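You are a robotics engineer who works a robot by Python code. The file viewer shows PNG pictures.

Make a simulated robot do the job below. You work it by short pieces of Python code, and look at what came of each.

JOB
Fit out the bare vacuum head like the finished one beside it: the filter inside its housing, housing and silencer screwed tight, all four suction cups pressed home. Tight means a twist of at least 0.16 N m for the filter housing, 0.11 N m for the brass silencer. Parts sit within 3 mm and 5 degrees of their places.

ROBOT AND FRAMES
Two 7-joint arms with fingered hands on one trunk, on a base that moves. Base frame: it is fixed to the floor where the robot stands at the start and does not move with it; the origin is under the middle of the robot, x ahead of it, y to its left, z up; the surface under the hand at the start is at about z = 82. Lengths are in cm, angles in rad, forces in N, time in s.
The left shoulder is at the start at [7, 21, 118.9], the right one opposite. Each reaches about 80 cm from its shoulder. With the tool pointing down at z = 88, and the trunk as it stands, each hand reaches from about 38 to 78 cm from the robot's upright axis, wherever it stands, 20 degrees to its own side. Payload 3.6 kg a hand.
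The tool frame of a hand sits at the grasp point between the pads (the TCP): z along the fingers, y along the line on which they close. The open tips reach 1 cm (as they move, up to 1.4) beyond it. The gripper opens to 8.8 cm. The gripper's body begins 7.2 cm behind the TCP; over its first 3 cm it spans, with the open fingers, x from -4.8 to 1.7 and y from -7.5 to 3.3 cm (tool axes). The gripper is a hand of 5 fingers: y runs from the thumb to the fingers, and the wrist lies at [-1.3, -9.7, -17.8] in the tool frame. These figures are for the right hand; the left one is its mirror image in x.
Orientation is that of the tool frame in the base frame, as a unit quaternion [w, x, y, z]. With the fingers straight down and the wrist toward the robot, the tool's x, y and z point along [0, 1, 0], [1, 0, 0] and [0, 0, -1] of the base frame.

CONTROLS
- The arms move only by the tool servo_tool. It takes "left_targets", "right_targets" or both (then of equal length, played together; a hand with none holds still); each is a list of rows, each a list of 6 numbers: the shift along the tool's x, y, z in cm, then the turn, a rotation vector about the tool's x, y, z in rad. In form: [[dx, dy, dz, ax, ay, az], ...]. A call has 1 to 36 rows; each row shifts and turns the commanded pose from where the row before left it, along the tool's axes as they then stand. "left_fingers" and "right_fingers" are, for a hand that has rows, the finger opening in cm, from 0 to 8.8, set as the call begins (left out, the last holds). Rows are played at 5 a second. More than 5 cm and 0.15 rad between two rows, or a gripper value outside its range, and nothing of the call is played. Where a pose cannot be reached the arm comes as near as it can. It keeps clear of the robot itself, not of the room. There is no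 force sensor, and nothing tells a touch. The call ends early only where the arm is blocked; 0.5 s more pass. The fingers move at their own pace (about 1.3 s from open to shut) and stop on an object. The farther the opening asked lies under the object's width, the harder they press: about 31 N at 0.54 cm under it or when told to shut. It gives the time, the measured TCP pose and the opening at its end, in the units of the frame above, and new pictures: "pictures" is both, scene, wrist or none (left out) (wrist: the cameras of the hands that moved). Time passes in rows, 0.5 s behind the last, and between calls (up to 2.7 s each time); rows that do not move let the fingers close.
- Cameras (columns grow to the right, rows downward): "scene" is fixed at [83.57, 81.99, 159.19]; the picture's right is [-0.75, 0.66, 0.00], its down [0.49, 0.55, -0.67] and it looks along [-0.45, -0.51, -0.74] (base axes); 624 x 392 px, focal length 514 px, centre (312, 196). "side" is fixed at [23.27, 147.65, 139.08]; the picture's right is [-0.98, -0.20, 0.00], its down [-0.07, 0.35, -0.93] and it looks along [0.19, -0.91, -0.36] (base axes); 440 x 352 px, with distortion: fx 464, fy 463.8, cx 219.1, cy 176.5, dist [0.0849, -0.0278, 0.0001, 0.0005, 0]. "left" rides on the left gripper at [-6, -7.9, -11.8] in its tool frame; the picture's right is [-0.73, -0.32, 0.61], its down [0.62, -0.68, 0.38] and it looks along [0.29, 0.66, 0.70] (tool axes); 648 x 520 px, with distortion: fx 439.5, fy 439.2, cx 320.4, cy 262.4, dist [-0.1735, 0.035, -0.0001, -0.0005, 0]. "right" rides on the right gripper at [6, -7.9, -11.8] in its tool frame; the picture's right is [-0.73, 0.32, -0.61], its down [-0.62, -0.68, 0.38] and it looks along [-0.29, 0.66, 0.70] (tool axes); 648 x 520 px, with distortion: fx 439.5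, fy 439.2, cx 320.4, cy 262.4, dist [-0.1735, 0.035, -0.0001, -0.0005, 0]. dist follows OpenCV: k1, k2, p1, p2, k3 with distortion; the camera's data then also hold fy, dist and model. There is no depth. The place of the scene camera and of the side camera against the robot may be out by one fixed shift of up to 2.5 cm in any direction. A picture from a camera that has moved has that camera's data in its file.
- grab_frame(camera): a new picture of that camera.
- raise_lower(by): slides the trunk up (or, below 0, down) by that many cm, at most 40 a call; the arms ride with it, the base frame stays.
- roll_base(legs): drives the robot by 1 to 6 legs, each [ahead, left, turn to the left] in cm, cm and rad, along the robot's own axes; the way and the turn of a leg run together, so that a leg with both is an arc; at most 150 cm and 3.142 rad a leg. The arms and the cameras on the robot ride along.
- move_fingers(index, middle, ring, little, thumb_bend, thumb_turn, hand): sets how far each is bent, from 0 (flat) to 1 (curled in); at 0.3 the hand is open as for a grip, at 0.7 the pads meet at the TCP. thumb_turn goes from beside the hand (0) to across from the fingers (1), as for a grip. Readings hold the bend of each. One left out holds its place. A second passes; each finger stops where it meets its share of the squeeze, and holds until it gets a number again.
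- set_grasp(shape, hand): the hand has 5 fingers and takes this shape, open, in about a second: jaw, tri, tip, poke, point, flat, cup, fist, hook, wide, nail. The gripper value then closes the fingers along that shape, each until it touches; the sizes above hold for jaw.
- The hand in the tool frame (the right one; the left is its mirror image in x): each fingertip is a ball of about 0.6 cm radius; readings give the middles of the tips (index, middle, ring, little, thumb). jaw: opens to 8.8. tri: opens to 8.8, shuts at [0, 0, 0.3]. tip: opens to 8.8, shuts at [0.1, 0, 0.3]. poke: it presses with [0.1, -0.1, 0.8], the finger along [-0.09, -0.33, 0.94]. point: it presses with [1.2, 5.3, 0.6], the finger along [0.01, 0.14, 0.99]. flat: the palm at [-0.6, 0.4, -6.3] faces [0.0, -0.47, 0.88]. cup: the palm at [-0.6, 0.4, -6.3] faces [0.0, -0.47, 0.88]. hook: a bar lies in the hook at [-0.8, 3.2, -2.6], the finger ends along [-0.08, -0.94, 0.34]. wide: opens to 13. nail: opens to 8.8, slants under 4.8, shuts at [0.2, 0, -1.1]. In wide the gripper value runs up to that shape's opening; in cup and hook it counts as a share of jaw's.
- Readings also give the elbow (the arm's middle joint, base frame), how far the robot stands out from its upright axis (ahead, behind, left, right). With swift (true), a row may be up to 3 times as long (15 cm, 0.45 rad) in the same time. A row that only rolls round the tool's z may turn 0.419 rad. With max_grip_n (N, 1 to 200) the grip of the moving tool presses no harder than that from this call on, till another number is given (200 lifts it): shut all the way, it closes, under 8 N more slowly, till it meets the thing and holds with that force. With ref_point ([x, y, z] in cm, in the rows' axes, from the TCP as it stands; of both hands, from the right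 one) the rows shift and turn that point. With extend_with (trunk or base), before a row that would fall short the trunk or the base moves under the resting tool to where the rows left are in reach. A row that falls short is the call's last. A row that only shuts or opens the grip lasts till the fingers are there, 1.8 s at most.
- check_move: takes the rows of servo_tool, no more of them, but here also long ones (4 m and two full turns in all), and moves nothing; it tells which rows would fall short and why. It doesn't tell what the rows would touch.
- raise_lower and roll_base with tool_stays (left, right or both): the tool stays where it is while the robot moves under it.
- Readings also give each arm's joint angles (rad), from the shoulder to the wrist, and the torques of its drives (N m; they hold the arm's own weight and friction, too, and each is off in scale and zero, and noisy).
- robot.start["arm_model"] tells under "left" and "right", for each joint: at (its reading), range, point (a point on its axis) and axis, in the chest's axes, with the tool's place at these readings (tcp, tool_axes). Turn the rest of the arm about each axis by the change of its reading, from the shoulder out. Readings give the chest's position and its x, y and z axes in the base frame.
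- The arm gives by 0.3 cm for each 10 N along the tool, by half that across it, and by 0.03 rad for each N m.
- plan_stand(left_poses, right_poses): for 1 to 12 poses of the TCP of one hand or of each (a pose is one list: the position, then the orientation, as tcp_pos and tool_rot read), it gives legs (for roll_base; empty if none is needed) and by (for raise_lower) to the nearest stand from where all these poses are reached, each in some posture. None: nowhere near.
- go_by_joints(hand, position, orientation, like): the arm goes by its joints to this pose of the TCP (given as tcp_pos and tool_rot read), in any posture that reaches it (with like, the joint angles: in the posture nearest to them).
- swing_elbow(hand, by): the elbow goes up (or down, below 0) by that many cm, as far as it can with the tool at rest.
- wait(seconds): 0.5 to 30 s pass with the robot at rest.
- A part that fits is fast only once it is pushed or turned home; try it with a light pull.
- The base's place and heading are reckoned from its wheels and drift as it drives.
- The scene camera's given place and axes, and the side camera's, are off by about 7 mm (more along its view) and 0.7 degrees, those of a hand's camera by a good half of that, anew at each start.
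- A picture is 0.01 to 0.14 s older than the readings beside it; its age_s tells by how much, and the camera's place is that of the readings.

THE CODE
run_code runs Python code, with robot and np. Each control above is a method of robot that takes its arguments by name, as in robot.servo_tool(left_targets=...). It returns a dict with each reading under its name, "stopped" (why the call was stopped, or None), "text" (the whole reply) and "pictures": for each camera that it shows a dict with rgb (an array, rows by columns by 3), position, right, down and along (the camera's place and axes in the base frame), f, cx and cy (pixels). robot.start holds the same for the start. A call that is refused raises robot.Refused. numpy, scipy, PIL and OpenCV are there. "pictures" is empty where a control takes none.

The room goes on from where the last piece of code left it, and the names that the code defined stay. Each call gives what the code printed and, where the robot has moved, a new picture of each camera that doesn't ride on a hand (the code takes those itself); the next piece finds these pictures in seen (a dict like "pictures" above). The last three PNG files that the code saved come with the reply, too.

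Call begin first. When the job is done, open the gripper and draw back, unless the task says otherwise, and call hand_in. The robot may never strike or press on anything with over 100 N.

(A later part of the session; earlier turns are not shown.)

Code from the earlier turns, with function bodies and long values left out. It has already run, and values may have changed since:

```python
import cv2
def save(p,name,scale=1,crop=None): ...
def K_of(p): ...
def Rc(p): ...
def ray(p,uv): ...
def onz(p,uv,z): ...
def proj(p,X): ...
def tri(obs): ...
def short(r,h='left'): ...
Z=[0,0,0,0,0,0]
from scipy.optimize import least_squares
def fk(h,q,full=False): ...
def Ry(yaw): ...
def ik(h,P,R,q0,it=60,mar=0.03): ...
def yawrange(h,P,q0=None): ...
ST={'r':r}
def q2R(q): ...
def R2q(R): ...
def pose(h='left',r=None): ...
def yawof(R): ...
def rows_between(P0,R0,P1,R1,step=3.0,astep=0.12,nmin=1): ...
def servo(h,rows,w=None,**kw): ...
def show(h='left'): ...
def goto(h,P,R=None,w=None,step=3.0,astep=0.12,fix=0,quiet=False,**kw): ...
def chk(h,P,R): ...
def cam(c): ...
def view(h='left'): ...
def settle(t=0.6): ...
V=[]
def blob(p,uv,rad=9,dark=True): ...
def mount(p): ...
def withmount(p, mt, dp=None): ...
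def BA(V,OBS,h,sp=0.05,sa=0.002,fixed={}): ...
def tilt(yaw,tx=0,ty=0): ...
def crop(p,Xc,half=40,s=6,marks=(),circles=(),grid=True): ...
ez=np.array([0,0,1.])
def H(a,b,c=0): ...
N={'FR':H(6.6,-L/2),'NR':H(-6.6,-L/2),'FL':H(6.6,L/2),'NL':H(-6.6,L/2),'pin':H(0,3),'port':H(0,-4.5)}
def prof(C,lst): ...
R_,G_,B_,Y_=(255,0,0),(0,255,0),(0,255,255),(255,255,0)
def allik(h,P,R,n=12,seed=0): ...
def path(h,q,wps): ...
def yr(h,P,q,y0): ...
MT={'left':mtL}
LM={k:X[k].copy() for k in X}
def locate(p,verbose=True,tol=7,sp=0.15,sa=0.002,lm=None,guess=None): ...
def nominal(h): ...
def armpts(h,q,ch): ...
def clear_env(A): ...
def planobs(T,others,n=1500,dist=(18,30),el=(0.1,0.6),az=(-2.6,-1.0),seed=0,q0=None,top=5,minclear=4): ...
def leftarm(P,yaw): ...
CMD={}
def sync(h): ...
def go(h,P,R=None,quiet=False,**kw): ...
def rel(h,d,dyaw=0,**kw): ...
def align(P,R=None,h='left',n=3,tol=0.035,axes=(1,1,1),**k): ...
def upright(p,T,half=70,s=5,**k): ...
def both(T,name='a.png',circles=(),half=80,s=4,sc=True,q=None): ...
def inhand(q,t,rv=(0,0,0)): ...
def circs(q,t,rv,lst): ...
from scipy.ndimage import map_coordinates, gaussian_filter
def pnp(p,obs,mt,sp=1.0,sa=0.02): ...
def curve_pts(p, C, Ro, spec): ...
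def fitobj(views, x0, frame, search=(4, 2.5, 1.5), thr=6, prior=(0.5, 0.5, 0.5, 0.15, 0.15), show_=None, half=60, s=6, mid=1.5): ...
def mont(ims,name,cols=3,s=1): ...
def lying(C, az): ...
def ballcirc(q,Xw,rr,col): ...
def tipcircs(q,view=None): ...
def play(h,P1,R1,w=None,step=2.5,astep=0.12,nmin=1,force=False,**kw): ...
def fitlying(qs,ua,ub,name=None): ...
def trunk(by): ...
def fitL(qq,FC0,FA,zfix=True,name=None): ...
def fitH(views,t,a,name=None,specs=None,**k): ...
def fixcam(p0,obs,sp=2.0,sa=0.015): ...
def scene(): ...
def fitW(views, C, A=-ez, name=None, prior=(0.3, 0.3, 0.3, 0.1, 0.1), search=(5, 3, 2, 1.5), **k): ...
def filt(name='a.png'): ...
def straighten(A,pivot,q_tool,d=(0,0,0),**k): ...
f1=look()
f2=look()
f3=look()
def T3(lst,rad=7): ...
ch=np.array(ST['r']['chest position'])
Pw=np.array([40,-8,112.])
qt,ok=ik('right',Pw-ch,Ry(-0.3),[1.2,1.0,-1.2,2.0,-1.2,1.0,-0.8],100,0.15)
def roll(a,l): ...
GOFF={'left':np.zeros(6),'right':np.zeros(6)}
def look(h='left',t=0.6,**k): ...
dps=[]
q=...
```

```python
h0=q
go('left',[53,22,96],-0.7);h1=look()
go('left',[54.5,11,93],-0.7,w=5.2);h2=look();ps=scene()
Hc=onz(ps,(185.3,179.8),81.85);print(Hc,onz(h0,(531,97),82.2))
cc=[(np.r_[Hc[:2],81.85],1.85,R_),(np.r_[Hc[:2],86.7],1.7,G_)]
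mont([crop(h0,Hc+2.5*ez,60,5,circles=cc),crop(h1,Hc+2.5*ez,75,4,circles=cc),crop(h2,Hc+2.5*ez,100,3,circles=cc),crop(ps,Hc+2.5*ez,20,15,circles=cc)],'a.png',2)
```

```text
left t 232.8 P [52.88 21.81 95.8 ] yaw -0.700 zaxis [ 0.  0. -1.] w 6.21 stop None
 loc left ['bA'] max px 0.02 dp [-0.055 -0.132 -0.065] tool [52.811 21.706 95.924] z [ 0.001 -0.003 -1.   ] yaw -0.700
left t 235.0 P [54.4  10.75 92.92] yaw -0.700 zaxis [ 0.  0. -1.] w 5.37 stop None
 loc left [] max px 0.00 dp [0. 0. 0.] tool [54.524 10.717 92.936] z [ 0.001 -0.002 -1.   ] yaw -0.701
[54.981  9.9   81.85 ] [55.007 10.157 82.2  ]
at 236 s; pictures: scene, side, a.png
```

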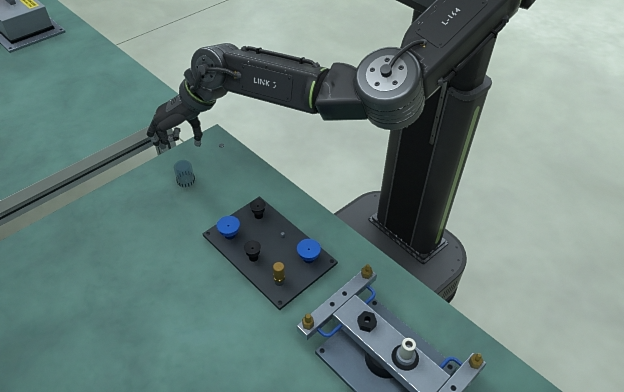

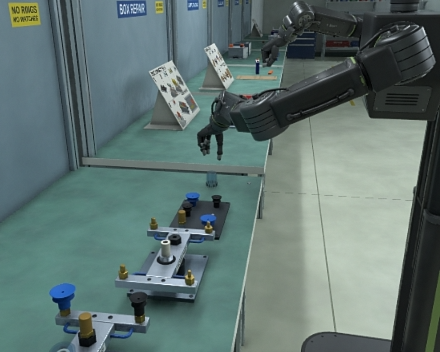

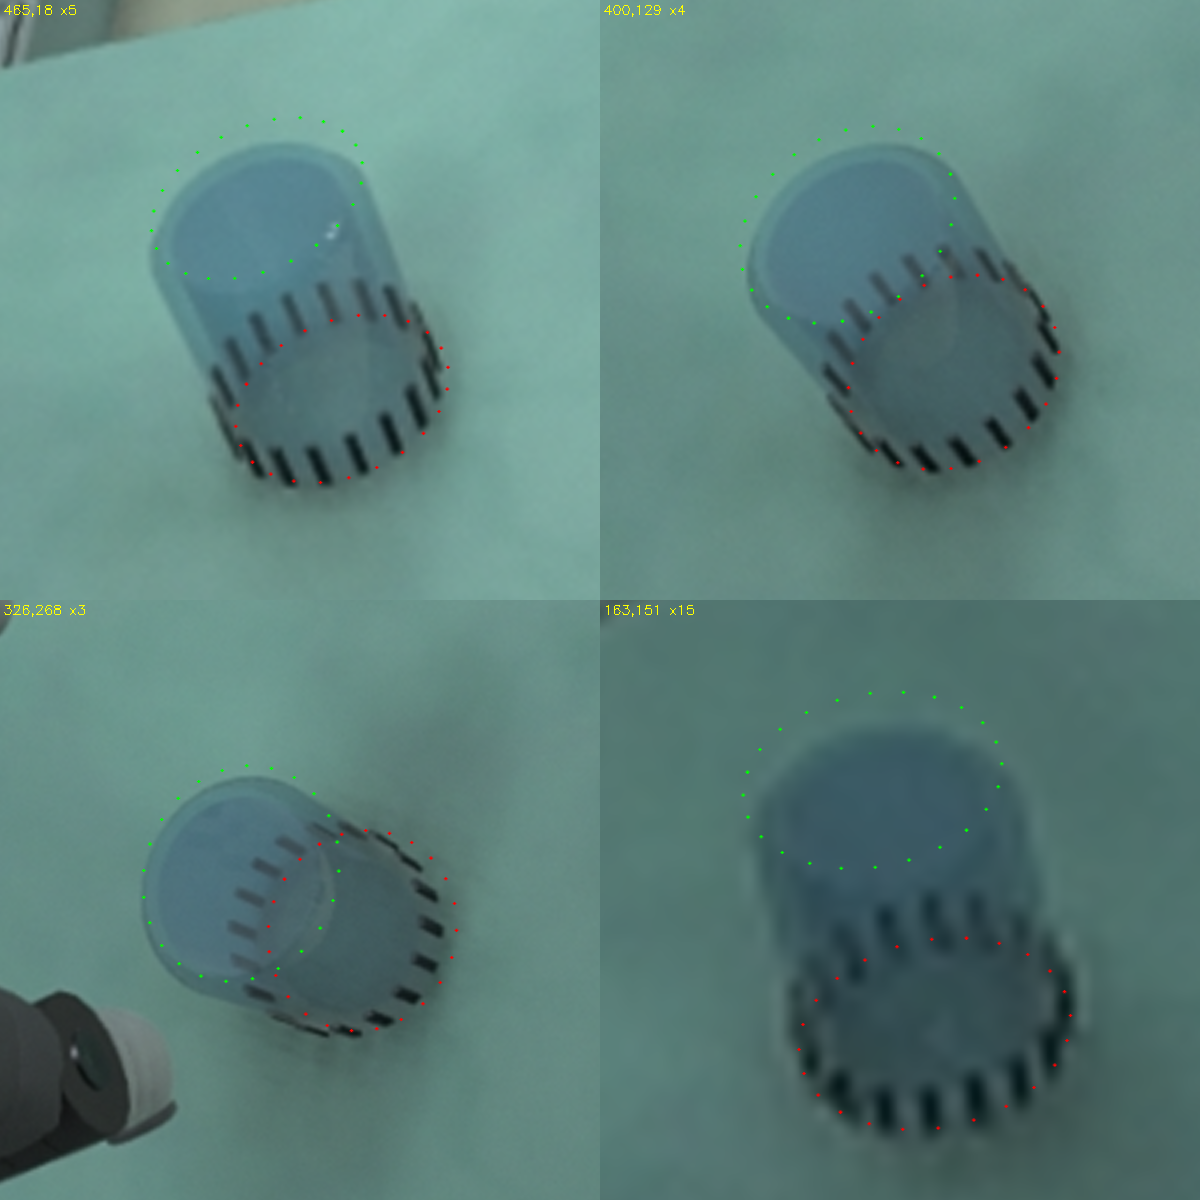

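```python
from scipy.optimize import minimize
def darkmap(p,sig,k=9):
    g=np.asarray(p['rgb']).astype(np.float32).mean(2)
    bh=cv2.morphologyEx(g,cv2.MORPH_CLOSE,cv2.getStructuringElement(cv2.MORPH_ELLIPSE,(k,k)));d=(bh-g)/(bh+8)
    return gaussian_filter(d,sig)
def ribpts(B,A,ph,rr=1.78,hs=(0.25,0.5,0.75),n=18):
    up=-np.array(A);e1=np.cross([0,1,0],up);e1/=np.linalg.norm(e1);e2=np.cross(up,e1);th=ph+np.arange(n)*2*np.pi/n
    ring=rr*(np.outer(np.cos(th),e1)+np.outer(np.sin(th),e2))
    return np.concatenate([B+ring+h*up for h in hs])
def fitrib(views,B0,A0=-ez,fixz=False,fixA=False,rr=1.78,freer=False,ph0=None,sp=0.5,sigs=(2.5,1.2,0.8)):
    B0=np.array(B0,float)
    def un(x):
        A=np.array(A0)+(0 if fixA else np.r_[x[3:5],0]);A=A/np.linalg.norm(A)
        return B0+x[:3]*[1,1,0 if fixz else 1],A,x[5],rr+(x[6] if freer else 0)
    def cost(x,D):
        B,A,ph,r_=un(x);P=ribpts(B,A,ph,r_);c=0
        for p,d in zip(views,D):
            uv=proj(p,P);c-=map_coordinates(d,[uv[:,1],uv[:,0]],order=1).mean()
        return c+0.002*(np.sum((x[:3]/sp)**2)+np.sum((x[3:5]/0.15)**2)+(x[6]/0.2)**2)
    def maps(s): return [darkmap(p,s if p['cam']!='scene' else s/2.5,11 if p['cam']!='scene' else 5) for p in views]
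    best=None;Ds=[maps(s) for s in sigs]
    for ph in (np.arange(3)*np.pi/27 if ph0 is None else [ph0]):
        x=np.r_[np.zeros(5),ph,0]
        for D in Ds:
            sim=np.vstack([x]+[x+np.eye(7)[i]*[.08,.08,.08,.03,.03,.04,.03][i] for i in range(7)])
            s=minimize(cost,x,args=(D,),method='Nelder-Mead',options=dict(initial_simplex=sim,xatol=2e-3,fatol=1e-5,maxfev=700));x=s.x
        if best is None or s.fun<best[0]:best=(s.fun,x)
    B,A,ph,r_=un(best[1]);print('  ribs B',B,'A',A,'ph %.3f r %.3f score %.3f'%(ph%(np.pi/9),r_,-best[0]));return B,A,ph
def showH(views,B,A,ph,name,H_=4.4):
    ims=[]
    for p in views:
        d=np.linalg.norm(B-p['position']);hf=int(4.2*p['f']/d);s=max(2,int(round(330/hf)))
        z=-np.array(A);x=np.cross([0,1,0],z);x/=np.linalg.norm(x);Ro=np.c_[x,np.cross(z,x),z]
        ims.append(crop(p,B+2*z,hf,s,marks=ribpts(B,A,ph,hs=(0.5,)),circles=[(B+H_*z,1.7,G_,Ro)]))
    mont(ims,name,3 if len(ims)==3 else 2)
B,A,ph=fitrib([h0,h1,ps],[55,10,81.85],fixA=True,freer=True)
B2,A,ph=fitrib([h2],B,fixA=True,fixz=True,ph0=ph)
showH([h0,h1,h2,ps],B,A,ph,'a.png')
```

```text
ribs B [55.011  9.997 81.811] A [ 0.  0. -1.] ph 0.308 r 1.830 score 0.915
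  ribs B [55.13  10.091 81.811] A [ 0.  0. -1.] ph 0.305 r 1.780 score 0.308
at 236 s; pictures: a.png
```

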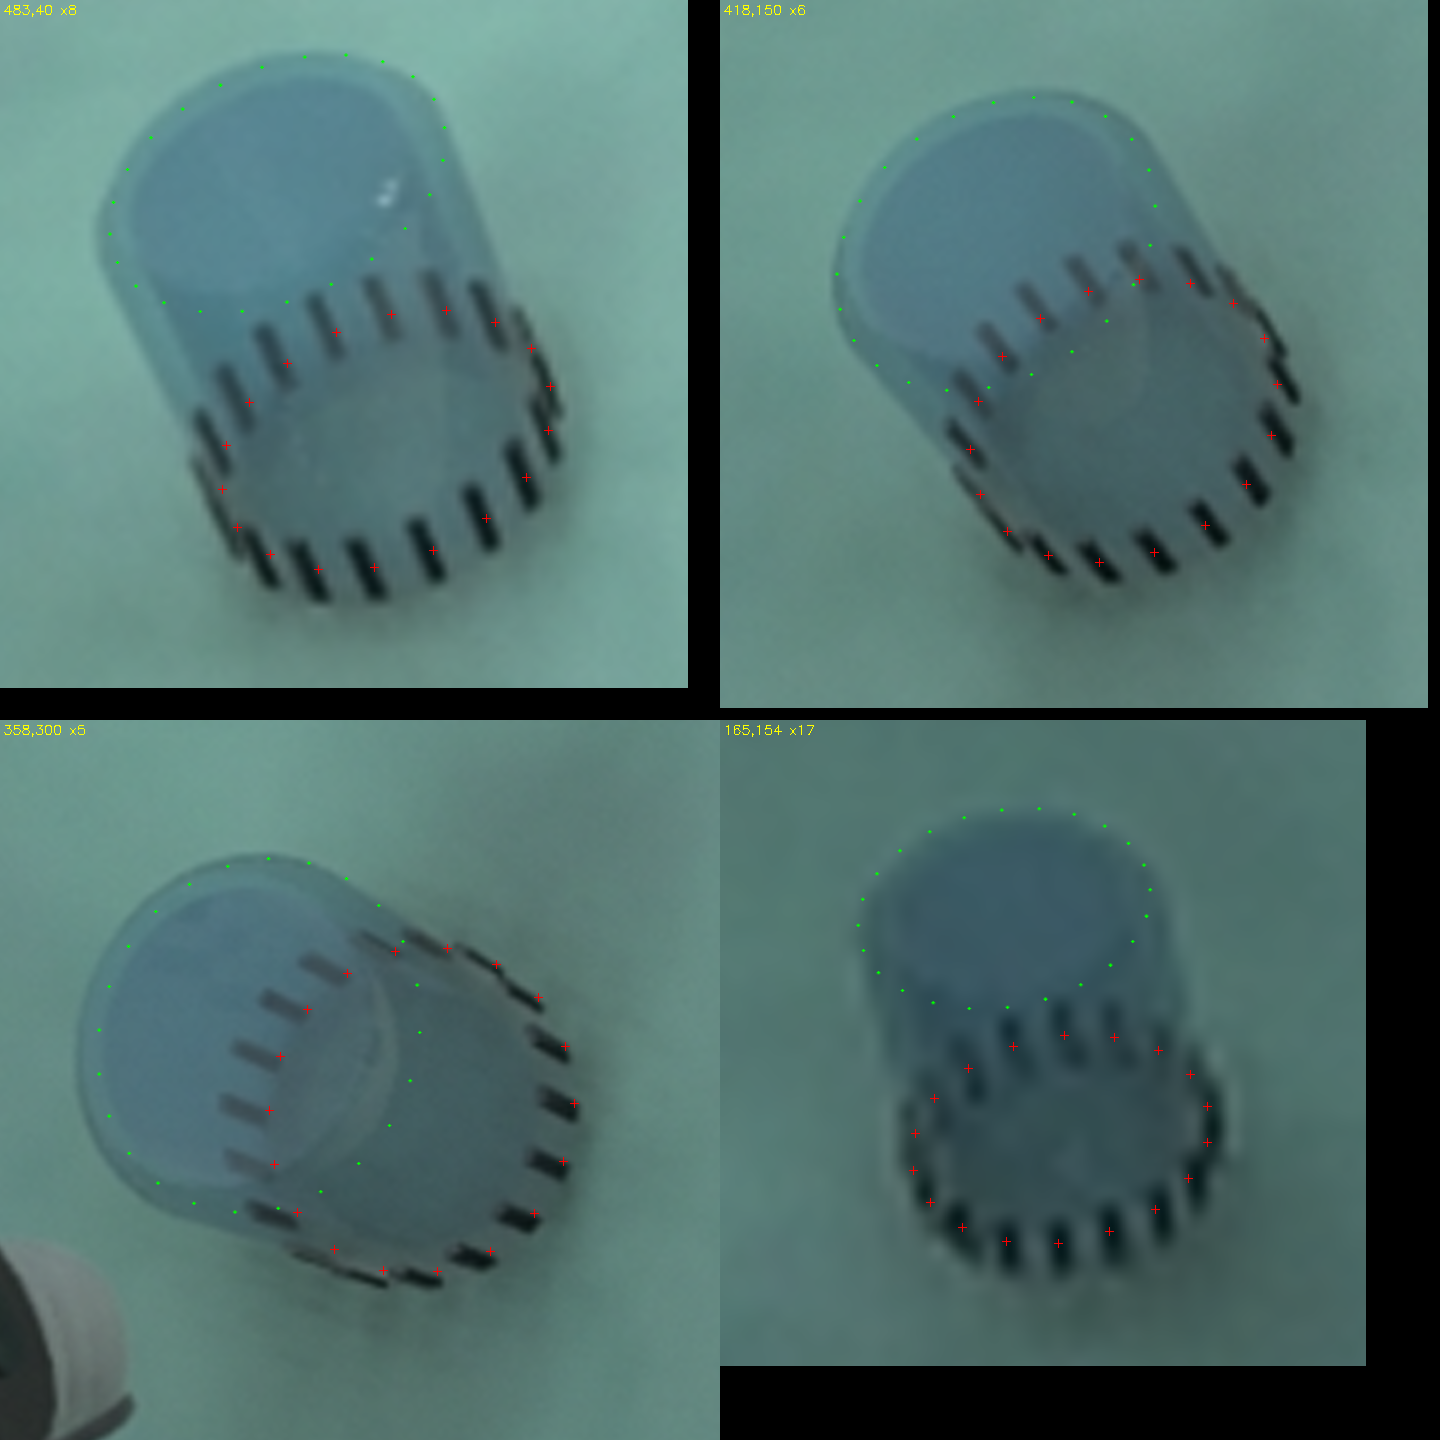

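```python
fitrib.__defaults__=(-ez,False,False,1.83,False,None,0.5,(2.5,1.2,0.8));ribpts.__defaults__=(1.83,(0.25,0.5,0.75),18)
HB=B.copy()
def tool_target(Bq,q,z,off=(0,0.05)):
    P,R=q['tool'];return np.r_[(Bq-R@np.r_[off,0])[:2],z]-P
rel('left',tool_target(B2,h2,88),step=1.5)
q=look();Bq,_,ph=fitrib([q],HB,fixA=True,fixz=True)
rel('left',tool_target(Bq,q,85.3),step=0.8)
q=look();Bq,_,ph=fitrib([q],HB,fixA=True,fixz=True,ph0=ph);d=tool_target(Bq,q,85.3);print(d)
if np.abs(d).max()>0.08: rel('left',d)
q=look();ps=scene();Bq,_,ph=fitrib([q],HB,fixA=True,fixz=True,ph0=ph);print(tool_target(Bq,q,85.3))
r=servo('left',[Z]*3,w=3.1,max_grip_n=7);show();print(r['left_fingertips'])
q=look();ps=scene();B,A,ph=fitrib([q,ps],HB,ph0=ph);showH([q,ps],B,A,ph,'a.png');show()
```

```text
left t 236.9 P [55.12 10.36 88.03] yaw -0.700 zaxis [-0.001 -0.003 -1.   ] w 5.37 stop None
 loc left [] max px 0.00 dp [0. 0. 0.] tool [55.101 10.409 88.045] z [-0.    -0.001 -1.   ] yaw -0.700
  ribs B [55.037 10.116 81.811] A [ 0.  0. -1.] ph 0.304 r 1.830 score 0.369
left t 238.7 P [54.82  9.96 85.17] yaw -0.700 zaxis [ 0.001 -0.002 -1.   ] w 5.37 stop None
 loc left [] max px 0.00 dp [0. 0. 0.] tool [55.029 10.04  85.202] z [ 0.001 -0.002 -1.   ] yaw -0.700
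  ribs B [55.148 10.055 81.811] A [ 0.  0. -1.] ph 0.302 r 1.830 score 0.308
[0.081 0.047 0.098]
left t 239.9 P [55.07 10.   85.3 ] yaw -0.700 zaxis [ 0.001 -0.002 -1.   ] w 5.37 stop None
 loc left [] max px 0.00 dp [0. 0. 0.] tool [55.023 10.085 85.405] z [ 0.001 -0.002 -1.   ] yaw -0.700
  ribs B [55.044 10.047 81.811] A [ 0.  0. -1.] ph 0.307 r 1.830 score 0.314
[-0.017 -0.005 -0.105]
left t 242.6 P [55.06  9.99 85.31] yaw -0.700 zaxis [ 0.001 -0.002 -1.   ] w 2.88 stop None
[[-0.74, 2.14, 0.4], [0.87, 2.12, 0.24], [2.16, -0.53, -5.0], [3.13, -0.59, -5.44], [0.01, -2.44, 0.36]]
 loc left [] max px 0.00 dp [0. 0. 0.] tool [55.026 10.069 85.418] z [ 0.001 -0.003 -1.   ] yaw -0.700
  ribs B [55.167  9.972 81.85 ] A [ 0.027 -0.001 -1.   ] ph 0.282 r 1.830 score 0.636
left t 243.2 P [55.07  9.99 85.31] yaw -0.700 zaxis [ 0.001 -0.002 -1.   ] w 2.98 stop None
at 243 s; pictures: scene, side, a.png
```

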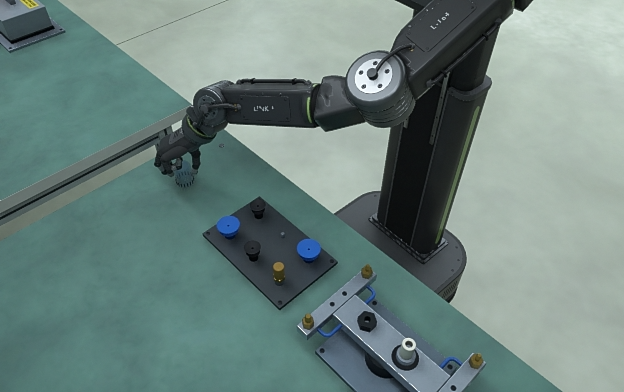

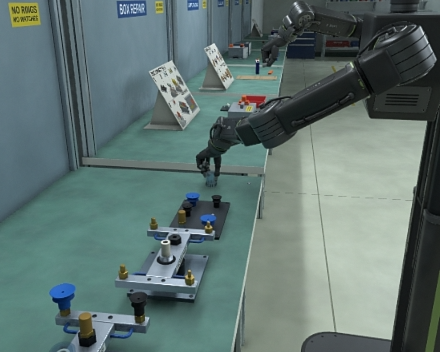

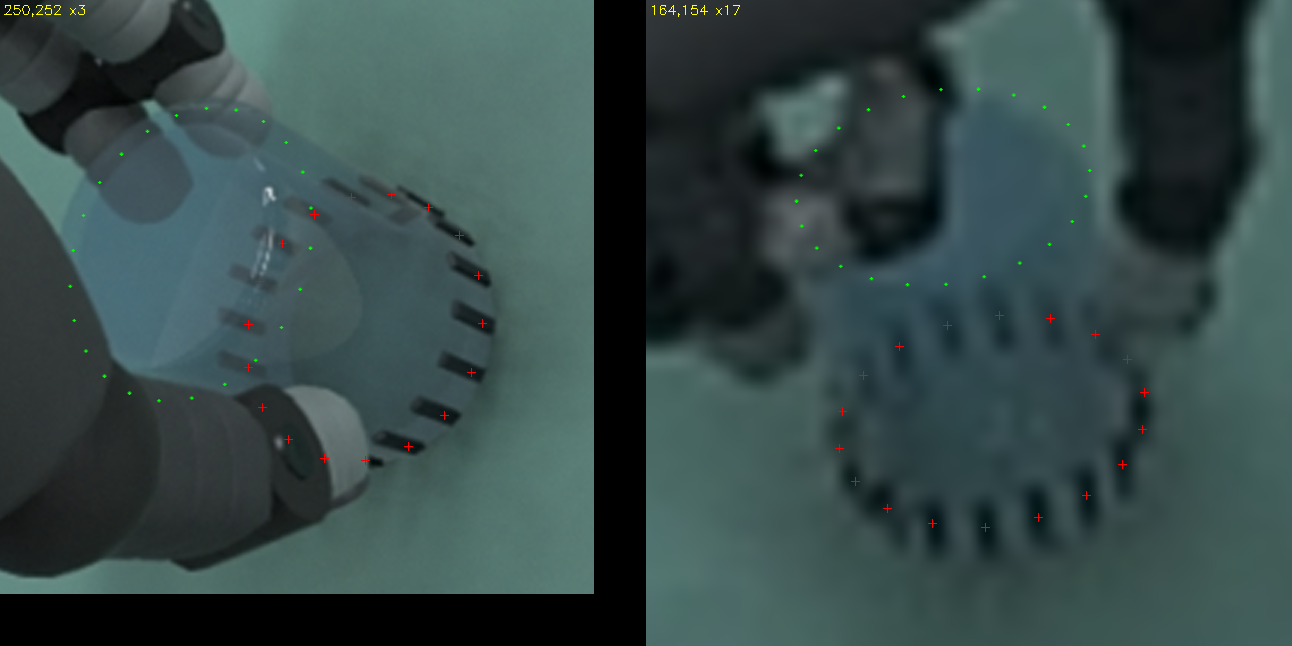

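```python
def hous(tH,ph=None,name='a.png',A0=None,extra=()):
    q=look();ps=scene();P,R=q['tool'];vs=[q,ps]+list(extra)
    B,A,ph=fitrib(vs,P+R@tH,A0=R[:,2] if A0 is None else A0,ph0=ph);showH(vs,B,A,ph,name);print('  in tool',R.T@(B-P),R.T@A,'w',ST['r']['left_width'],ST['r']['left_fingertips'][0],ST['r']['left_fingertips'][1],ST['r']['left_fingertips'][4]);return q,B,A,ph,R.T@(B-P)
tH=q['tool'][1].T@(B-q['tool'][0]);print(tH)
rel('left',[0,0,1],step=0.4)
q,B,A,ph,tH=hous(tH,ph)
settle(4)
q,B,A,ph,tH=hous(tH,ph)
```

```text
[0.022 0.162 3.569]
left t 244.8 P [54.89 10.09 86.21] yaw -0.700 zaxis [ 0.001 -0.002 -1.   ] w 2.92 stop None
 loc left [] max px 0.00 dp [0. 0. 0.] tool [54.993 10.189 86.406] z [ 0.001 -0.003 -1.   ] yaw -0.701
  ribs B [55.095 10.145 82.866] A [ 0.006 -0.015 -1.   ] ph 0.284 r 1.830 score 0.651
  in tool [0.039 0.096 3.54 ] [-0.006  0.011  1.   ] w 2.92 [-0.74, 2.14, 0.4] [0.88, 2.14, 0.47] [0.01, -2.44, 0.36]
 loc left [] max px 0.00 dp [0. 0. 0.] tool [54.994 10.192 86.407] z [ 0.001 -0.003 -1.   ] yaw -0.701
  ribs B [55.095 10.148 82.869] A [ 0.006 -0.015 -1.   ] ph 0.283 r 1.830 score 0.657
  in tool [0.039 0.096 3.538] [-0.006  0.011  1.   ] w 2.92 [-0.74, 2.14, 0.4] [0.88, 2.14, 0.47] [0.01, -2.44, 0.36]
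at 250 s; pictures: scene, side, a.png
```

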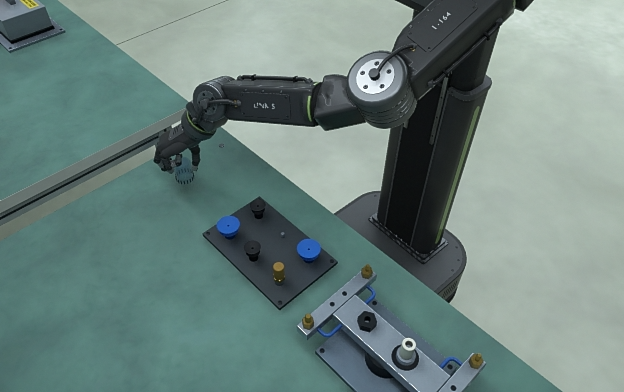

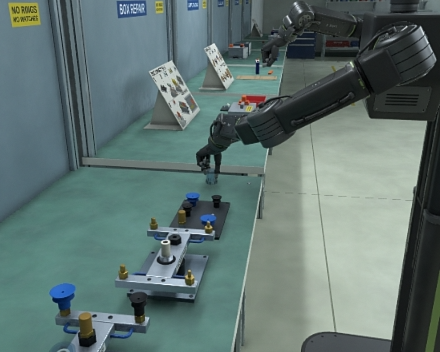

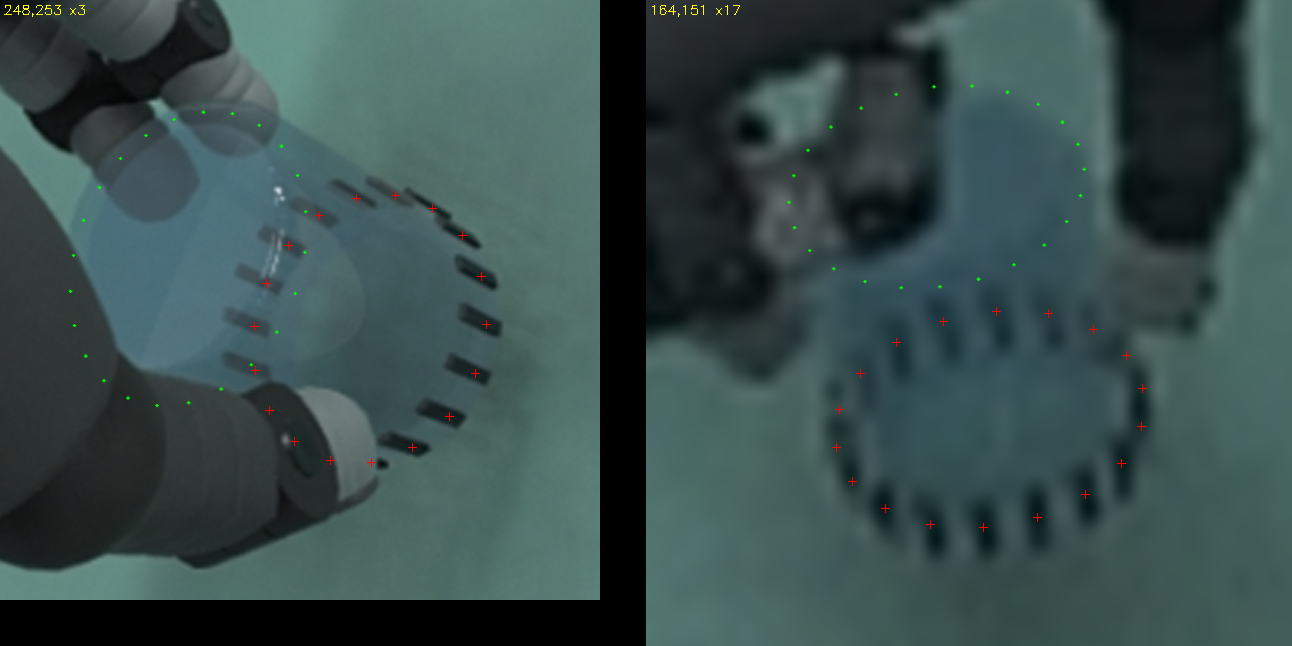

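```python
rel('left',[0,0,10.8],step=1.5)
go('left',[52.5,40,97.2],-0.3,step=1.8)
go('left',np.r_[N['pin'][:2]-[0.1,0],97.0],0.0,step=1.8)
q,B,A,ph,tH=hous(tH);print(B-N['pin'])
save(q,'b.png',1.5)
```

```text
left t 252.1 P [55.04  9.91 97.14] yaw -0.700 zaxis [ 0.001 -0.002 -1.   ] w 2.92 stop None
left t 256.2 P [52.53 39.66 97.16] yaw -0.301 zaxis [ 0.003  0.002 -1.   ] w 2.92 stop None
left t 260.5 P [52.08 66.93 96.93] yaw -0.004 zaxis [-0.001 -0.001 -1.   ] w 2.91 stop None
 loc left ['b1', 'h1', 'h4'] max px 0.65 dp [-0.257 -0.125  0.072] tool [52.    66.865 96.975] z [ 0.013 -0.002 -1.   ] yaw -0.005
  ribs B [52.156 66.919 93.466] A [ 0.029  0.01  -1.   ] ph 0.270 r 1.830 score 0.585
  in tool [0.063 0.108 3.511] [0.012 0.016 1.   ] w 2.91 [-0.74, 2.14, 0.4] [0.88, 2.14, 0.47] [0.01, -2.44, 0.36]
[ 0.058 -0.264  5.428]
at 261 s; pictures: scene, side, a.png, b.png
```

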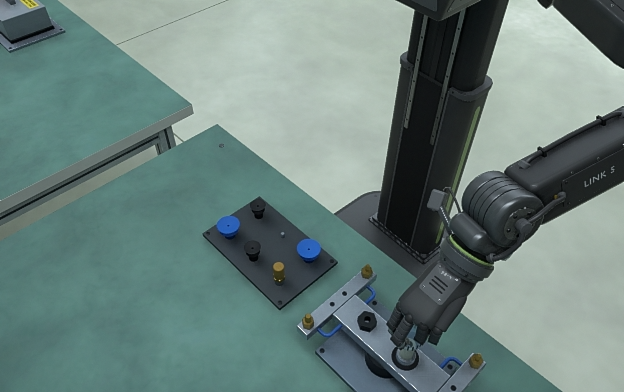

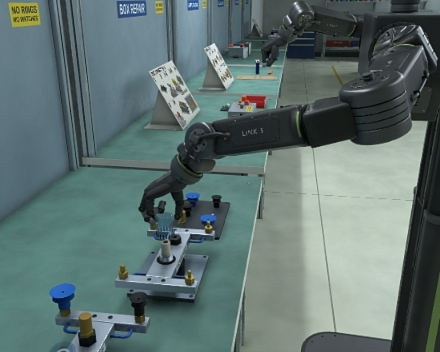

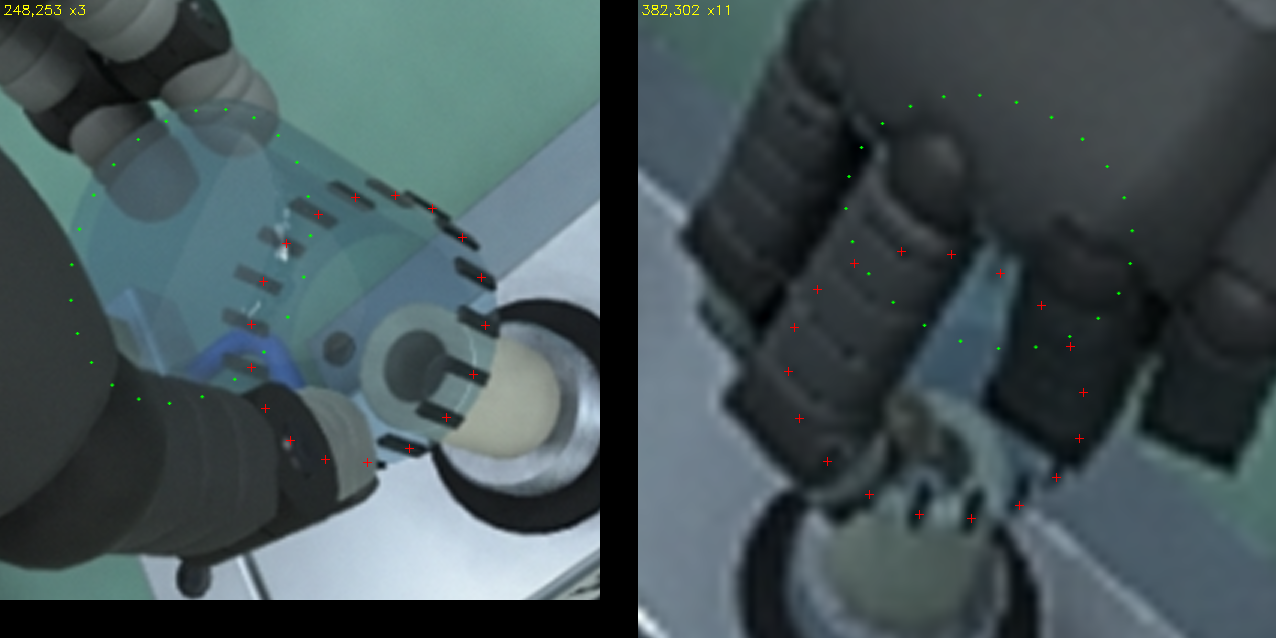

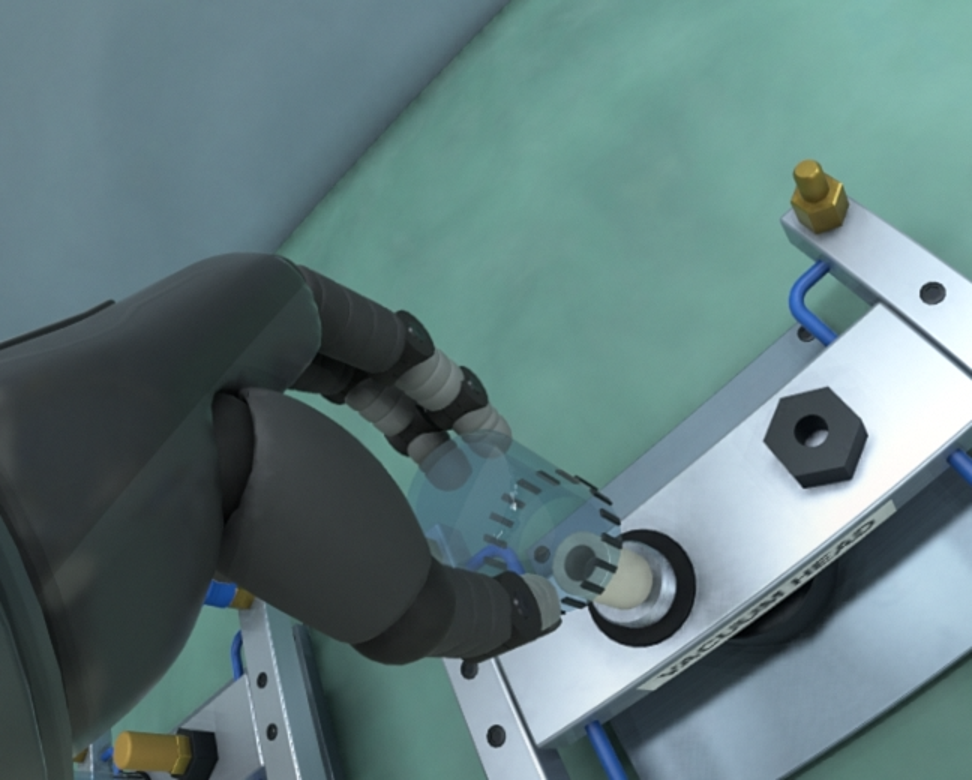

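```python
def blob2(p,uv,rad):
    g=np.asarray(p['rgb']).astype(float).mean(2);u,v=int(round(uv[0])),int(round(uv[1]));S=4
    x0,y0=max(0,u-rad),max(0,v-rad);sub=cv2.resize(g[y0:v+rad+1,x0:u+rad+1],None,fx=S,fy=S,interpolation=cv2.INTER_CUBIC)
    cy,cx=int((v-y0+.5)*S),int((u-x0+.5)*S);w_=4*S
    loc=gaussian_filter(sub,3)[max(0,cy-w_):cy+w_,max(0,cx-w_):cx+w_];lo=loc.min();iy,ix=np.unravel_index(loc.argmin(),loc.shape);iy+=max(0,cy-w_);ix+=max(0,cx-w_)
    hi=np.median(np.r_[sub[0],sub[-1],sub[:,0],sub[:,-1]])
    if lo>0.65*hi: return None
    n,lab=cv2.connectedComponents((sub<(0.4*lo+0.6*hi)).astype(np.uint8))
    if lab[iy,ix]==0:return None
    m=(lab==lab[iy,ix]).astype(np.uint8)
    if m[0].any() or m[-1].any() or m[:,0].any() or m[:,-1].any(): return None
    c=max(cv2.findContours(m,cv2.RETR_EXTERNAL,cv2.CHAIN_APPROX_NONE)[0],key=len)
    if len(c)<12:return None
    M=cv2.moments(c);e=cv2.fitEllipse(c)
    if M['m00']<1:return None
    return np.array([(M['m10']/M['m00']+.5)/S-.5+x0,(M['m01']/M['m00']+.5)/S-.5+y0]),M['m00']/S/S,M['m00']/(np.pi*e[1][0]*e[1][1]/4)
RAD=lambda n:0.40 if n[0]=='h' else (0.42 if n[1].isdigit() else 0.18)
def locate(p,verbose=True,tol=8,sp=0.12,sa=0.002,lm=None,guess=None,dbg=False):
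    lm=LM if lm is None else lm
    h=p['cam'];g0=np.zeros(6) if guess is None else guess;q=withmount(p,MT[h],g0);obs=[]
    H_,W_=p['rgb'].shape[:2];th=np.linspace(0,2*np.pi,17)[:-1]
    for n,Xn in lm.items():
        d=(Xn-q['position'])@Rc(q).T
        if d[2]<5 or np.hypot(d[0],d[1])/d[2]>1.15: continue
        uv=proj(q,Xn)
        if not(8<uv[0]<W_-8 and 8<uv[1]<H_-8):continue
        ring=proj(q,Xn+RAD(n)*np.c_[np.cos(th),np.sin(th),0*th]).astype(np.float32);ar=cv2.contourArea(ring);rp=np.abs(ring-uv).max()
        b=blob2(p,uv,int(rp+7))
        if b is None: continue
        if dbg: print(n,b[0]-uv,b[1]/ar,b[2])
        if np.linalg.norm(b[0]-uv)>tol or not(0.8<b[1]/ar<1.45) or abs(b[2]-1)>0.03: continue
        obs.append((n,b[0]))
    x=g0;rm=0
    while obs:
        s=least_squares(lambda x:np.r_[np.concatenate([(proj(withmount(p,MT[h],x),lm[n])-b)/(0.5 if n[0]=='b' and n[1].isdigit() else 0.3) for n,b in obs]),(x-g0)[:3]/sp,(x-g0)[3:]/sa],g0);x=s.x
        e=np.linalg.norm(s.fun[:-6].reshape(-1,2),axis=1);rm=e.max()*0.3
        if e.max()<2.5 or len(obs)<=2:break
        obs.pop(int(e.argmax()))
    q=withmount(p,MT[h],x);q['dp']=x;q['nobs']=len(obs)
    if verbose: print(' loc',h,[n for n,_ in obs],'%.2f'%rm,'dp',x[:3],'tool',q['tool'][0],'z',q['tool'][1][:2,2],'yaw %.3f'%yawof(q['tool'][1]))
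    return q
for v in (q,h0,V[5]): locate(v if 'tool' not in v else dict(v,**{k:withmount(dict(v,position=v['position']),MT['left'])[k] for k in()}),dbg=True,verbose=False) if v is V[5] else None
q=look(dbg=True)
tH=np.array([0.04,0.1,3.54])
def bottom(q,t): return q['tool'][0]+q['tool'][1]@t
rel('left',np.r_[N['pin'][:2],92.6]-bottom(q,tH))
q=look();print(bottom(q,tH)-N['pin'])
rel('left',np.r_[N['pin'][:2],89.7]-bottom(q,tH),step=0.5)
q,B,A,ph,t_=hous(tH);print(bottom(q,tH)-N['pin'],B-N['pin'])
```

```text
b1 [0.824 0.337] 1.0721810815365398 0.9974859080221199
b2 [0.886 0.484] 0.8803096696900246 0.9930777875807932
b4 [0.502 0.52 ] 0.7553835187798731 0.9954840532135601
bB [0.738 0.43 ] 1.0792512418744664 0.9905863833774893
h1 [0.792 0.351] 1.0331009283397579 0.9958717805913906
h2 [0.844 0.379] 1.0786710006766782 0.9964340505880085
h3 [0.62  0.515] 1.0495290663983128 0.9995770534899859
h4 [0.641 0.529] 1.0367971833370724 0.9991306885331491
kB [0.856 0.38 ] 1.1748606168365032 0.9779841898419952
b1 [-1.54   1.254] 1.255487389636089 0.5678087750156176
b3 [-1.619 -0.247] 1.1363747775834256 0.9966928511731676
h1 [-3.941  0.848] 1.0821205950620176 0.9986196124713668
h4 [-2.111 -1.564] 1.0681147432078248 0.99910405199398
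 loc left ['b3', 'h1', 'h4'] 0.14 dp [-0.14  -0.126  0.063] tool [52.105 66.866 96.966] z [ 0.001 -0.002] yaw -0.004
left t 262.5 P [52.09 67.34 96.19] yaw -0.004 zaxis [-0.001 -0.001 -1.   ] w 2.91 stop None
 loc left ['b3', 'h1', 'h4'] 0.06 dp [ 0.    -0.101  0.01 ] tool [52.02  67.276 96.066] z [ 0.001 -0.001] yaw -0.004
[0.025 0.128 4.488]
left t 264.8 P [51.78 67.2  93.18] yaw -0.004 zaxis [ 0.  0. -1.] w 2.91 stop None
 loc left ['h1', 'h4'] 0.02 dp [-0.025 -0.056  0.037] tool [51.79  67.068 93.415] z [-0.001 -0.   ] yaw -0.003
  ribs B [51.834 67.118 90.03 ] A [-0.055 -0.003 -0.998] ph 0.283 r 1.830 score 0.449
  in tool [0.051 0.047 3.385] [-0.003 -0.054  0.999] w 2.91 [-0.74, 2.14, 0.4] [0.88, 2.14, 0.47] [0.01, -2.44, 0.36]
[-0.211 -0.076  1.837] [-0.264 -0.065  1.992]
at 265 s; pictures: scene, side, a.png
```

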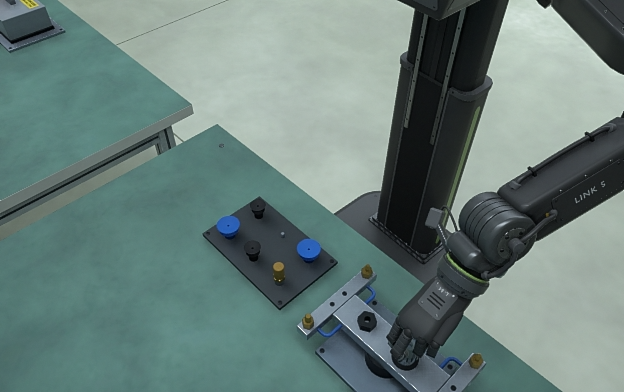

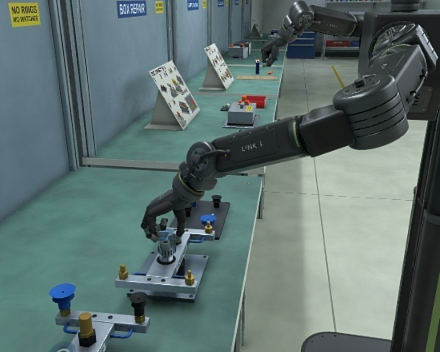

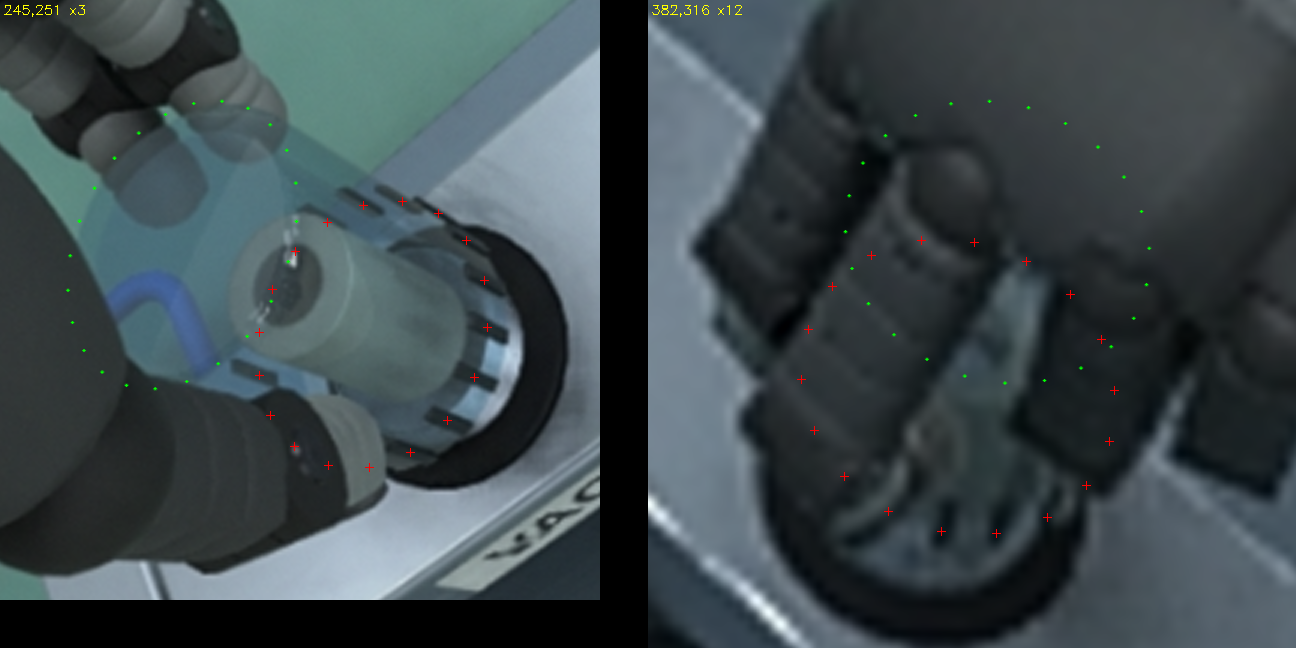

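```python
def centre(T,t,n=3,tol=0.05,gain=0.8,ztol=0.1):
    for i in range(n+1):
        q=look(t=0.5,verbose=False);e=np.array(T)-bottom(q,t);print('  err',e,'n',q['nobs'])
        if i==n or (np.abs(e[:2]).max()<tol and abs(e[2])<ztol):break
        if np.abs(e).max()>1.5: print('too big');break
        rel('left',e*gain,quiet=True,step=0.3)
    return q
q=centre(np.r_[N['pin'][:2],89.6],tH)
for k in range(3):
    e=N['pin']-bottom(q,tH);rel('left',np.r_[e[:2]*0.6,-0.3],quiet=True,step=0.15)
    q,B,A,ph,t_=hous(tH,ph,name='abc'[k]+'.png');print(bottom(q,tH)-N['pin'],B-N['pin'])
```

```text
err [ 0.211  0.078 -0.276] n 2
  err [-0.026  0.06   0.005] n 2
  err [-0.032  0.051  0.004] n 2
  err [ 0.086 -0.041 -0.013] n 2
 loc left ['h1', 'h4'] 0.07 dp [ 0.117 -0.176  0.105] tool [51.948 67.175 92.812] z [ 0.    -0.002] yaw -0.004
  ribs B [52.01  67.233 89.47 ] A [-0.026  0.032 -0.999] ph 0.276 r 1.830 score 0.440
  in tool [0.063 0.061 3.342] [ 0.034 -0.027  0.999] w 2.91 [-0.74, 2.14, 0.4] [0.88, 2.14, 0.47] [0.01, -2.44, 0.36]
[-0.049  0.025  1.234] [-0.088  0.049  1.432]
 loc left ['h1', 'h4'] 0.03 dp [-0.069 -0.03   0.06 ] tool [52.061 67.216 92.627] z [ 0.    -0.002] yaw -0.005
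  ribs B [52.431 67.454 88.751] A [-0.007  0.04  -0.999] ph 0.266 r 1.830 score 0.541
  in tool [0.248 0.367 3.876] [ 0.042 -0.007  0.999] w 2.91 [-0.74, 2.14, 0.4] [0.88, 2.14, 0.47] [0.01, -2.44, 0.36]
[0.065 0.064 1.049] [0.333 0.27  0.713]
 loc left ['h1', 'h4'] 0.05 dp [ 0.019 -0.191  0.023] tool [51.988 67.196 92.311] z [ 0.002 -0.001] yaw -0.004
  ribs B [52.35  67.361 88.536] A [-0.045  0.009 -0.999] ph 0.266 r 1.830 score 0.524
  in tool [0.169 0.356 3.776] [ 0.009 -0.046  0.999] w 2.92 [-0.74, 2.14, 0.4] [0.88, 2.14, 0.47] [0.01, -2.44, 0.36]
[-0.004  0.05   0.733] [0.252 0.178 0.498]
at 273 s; pictures: scene, side, a.png, b.png, c.png
```

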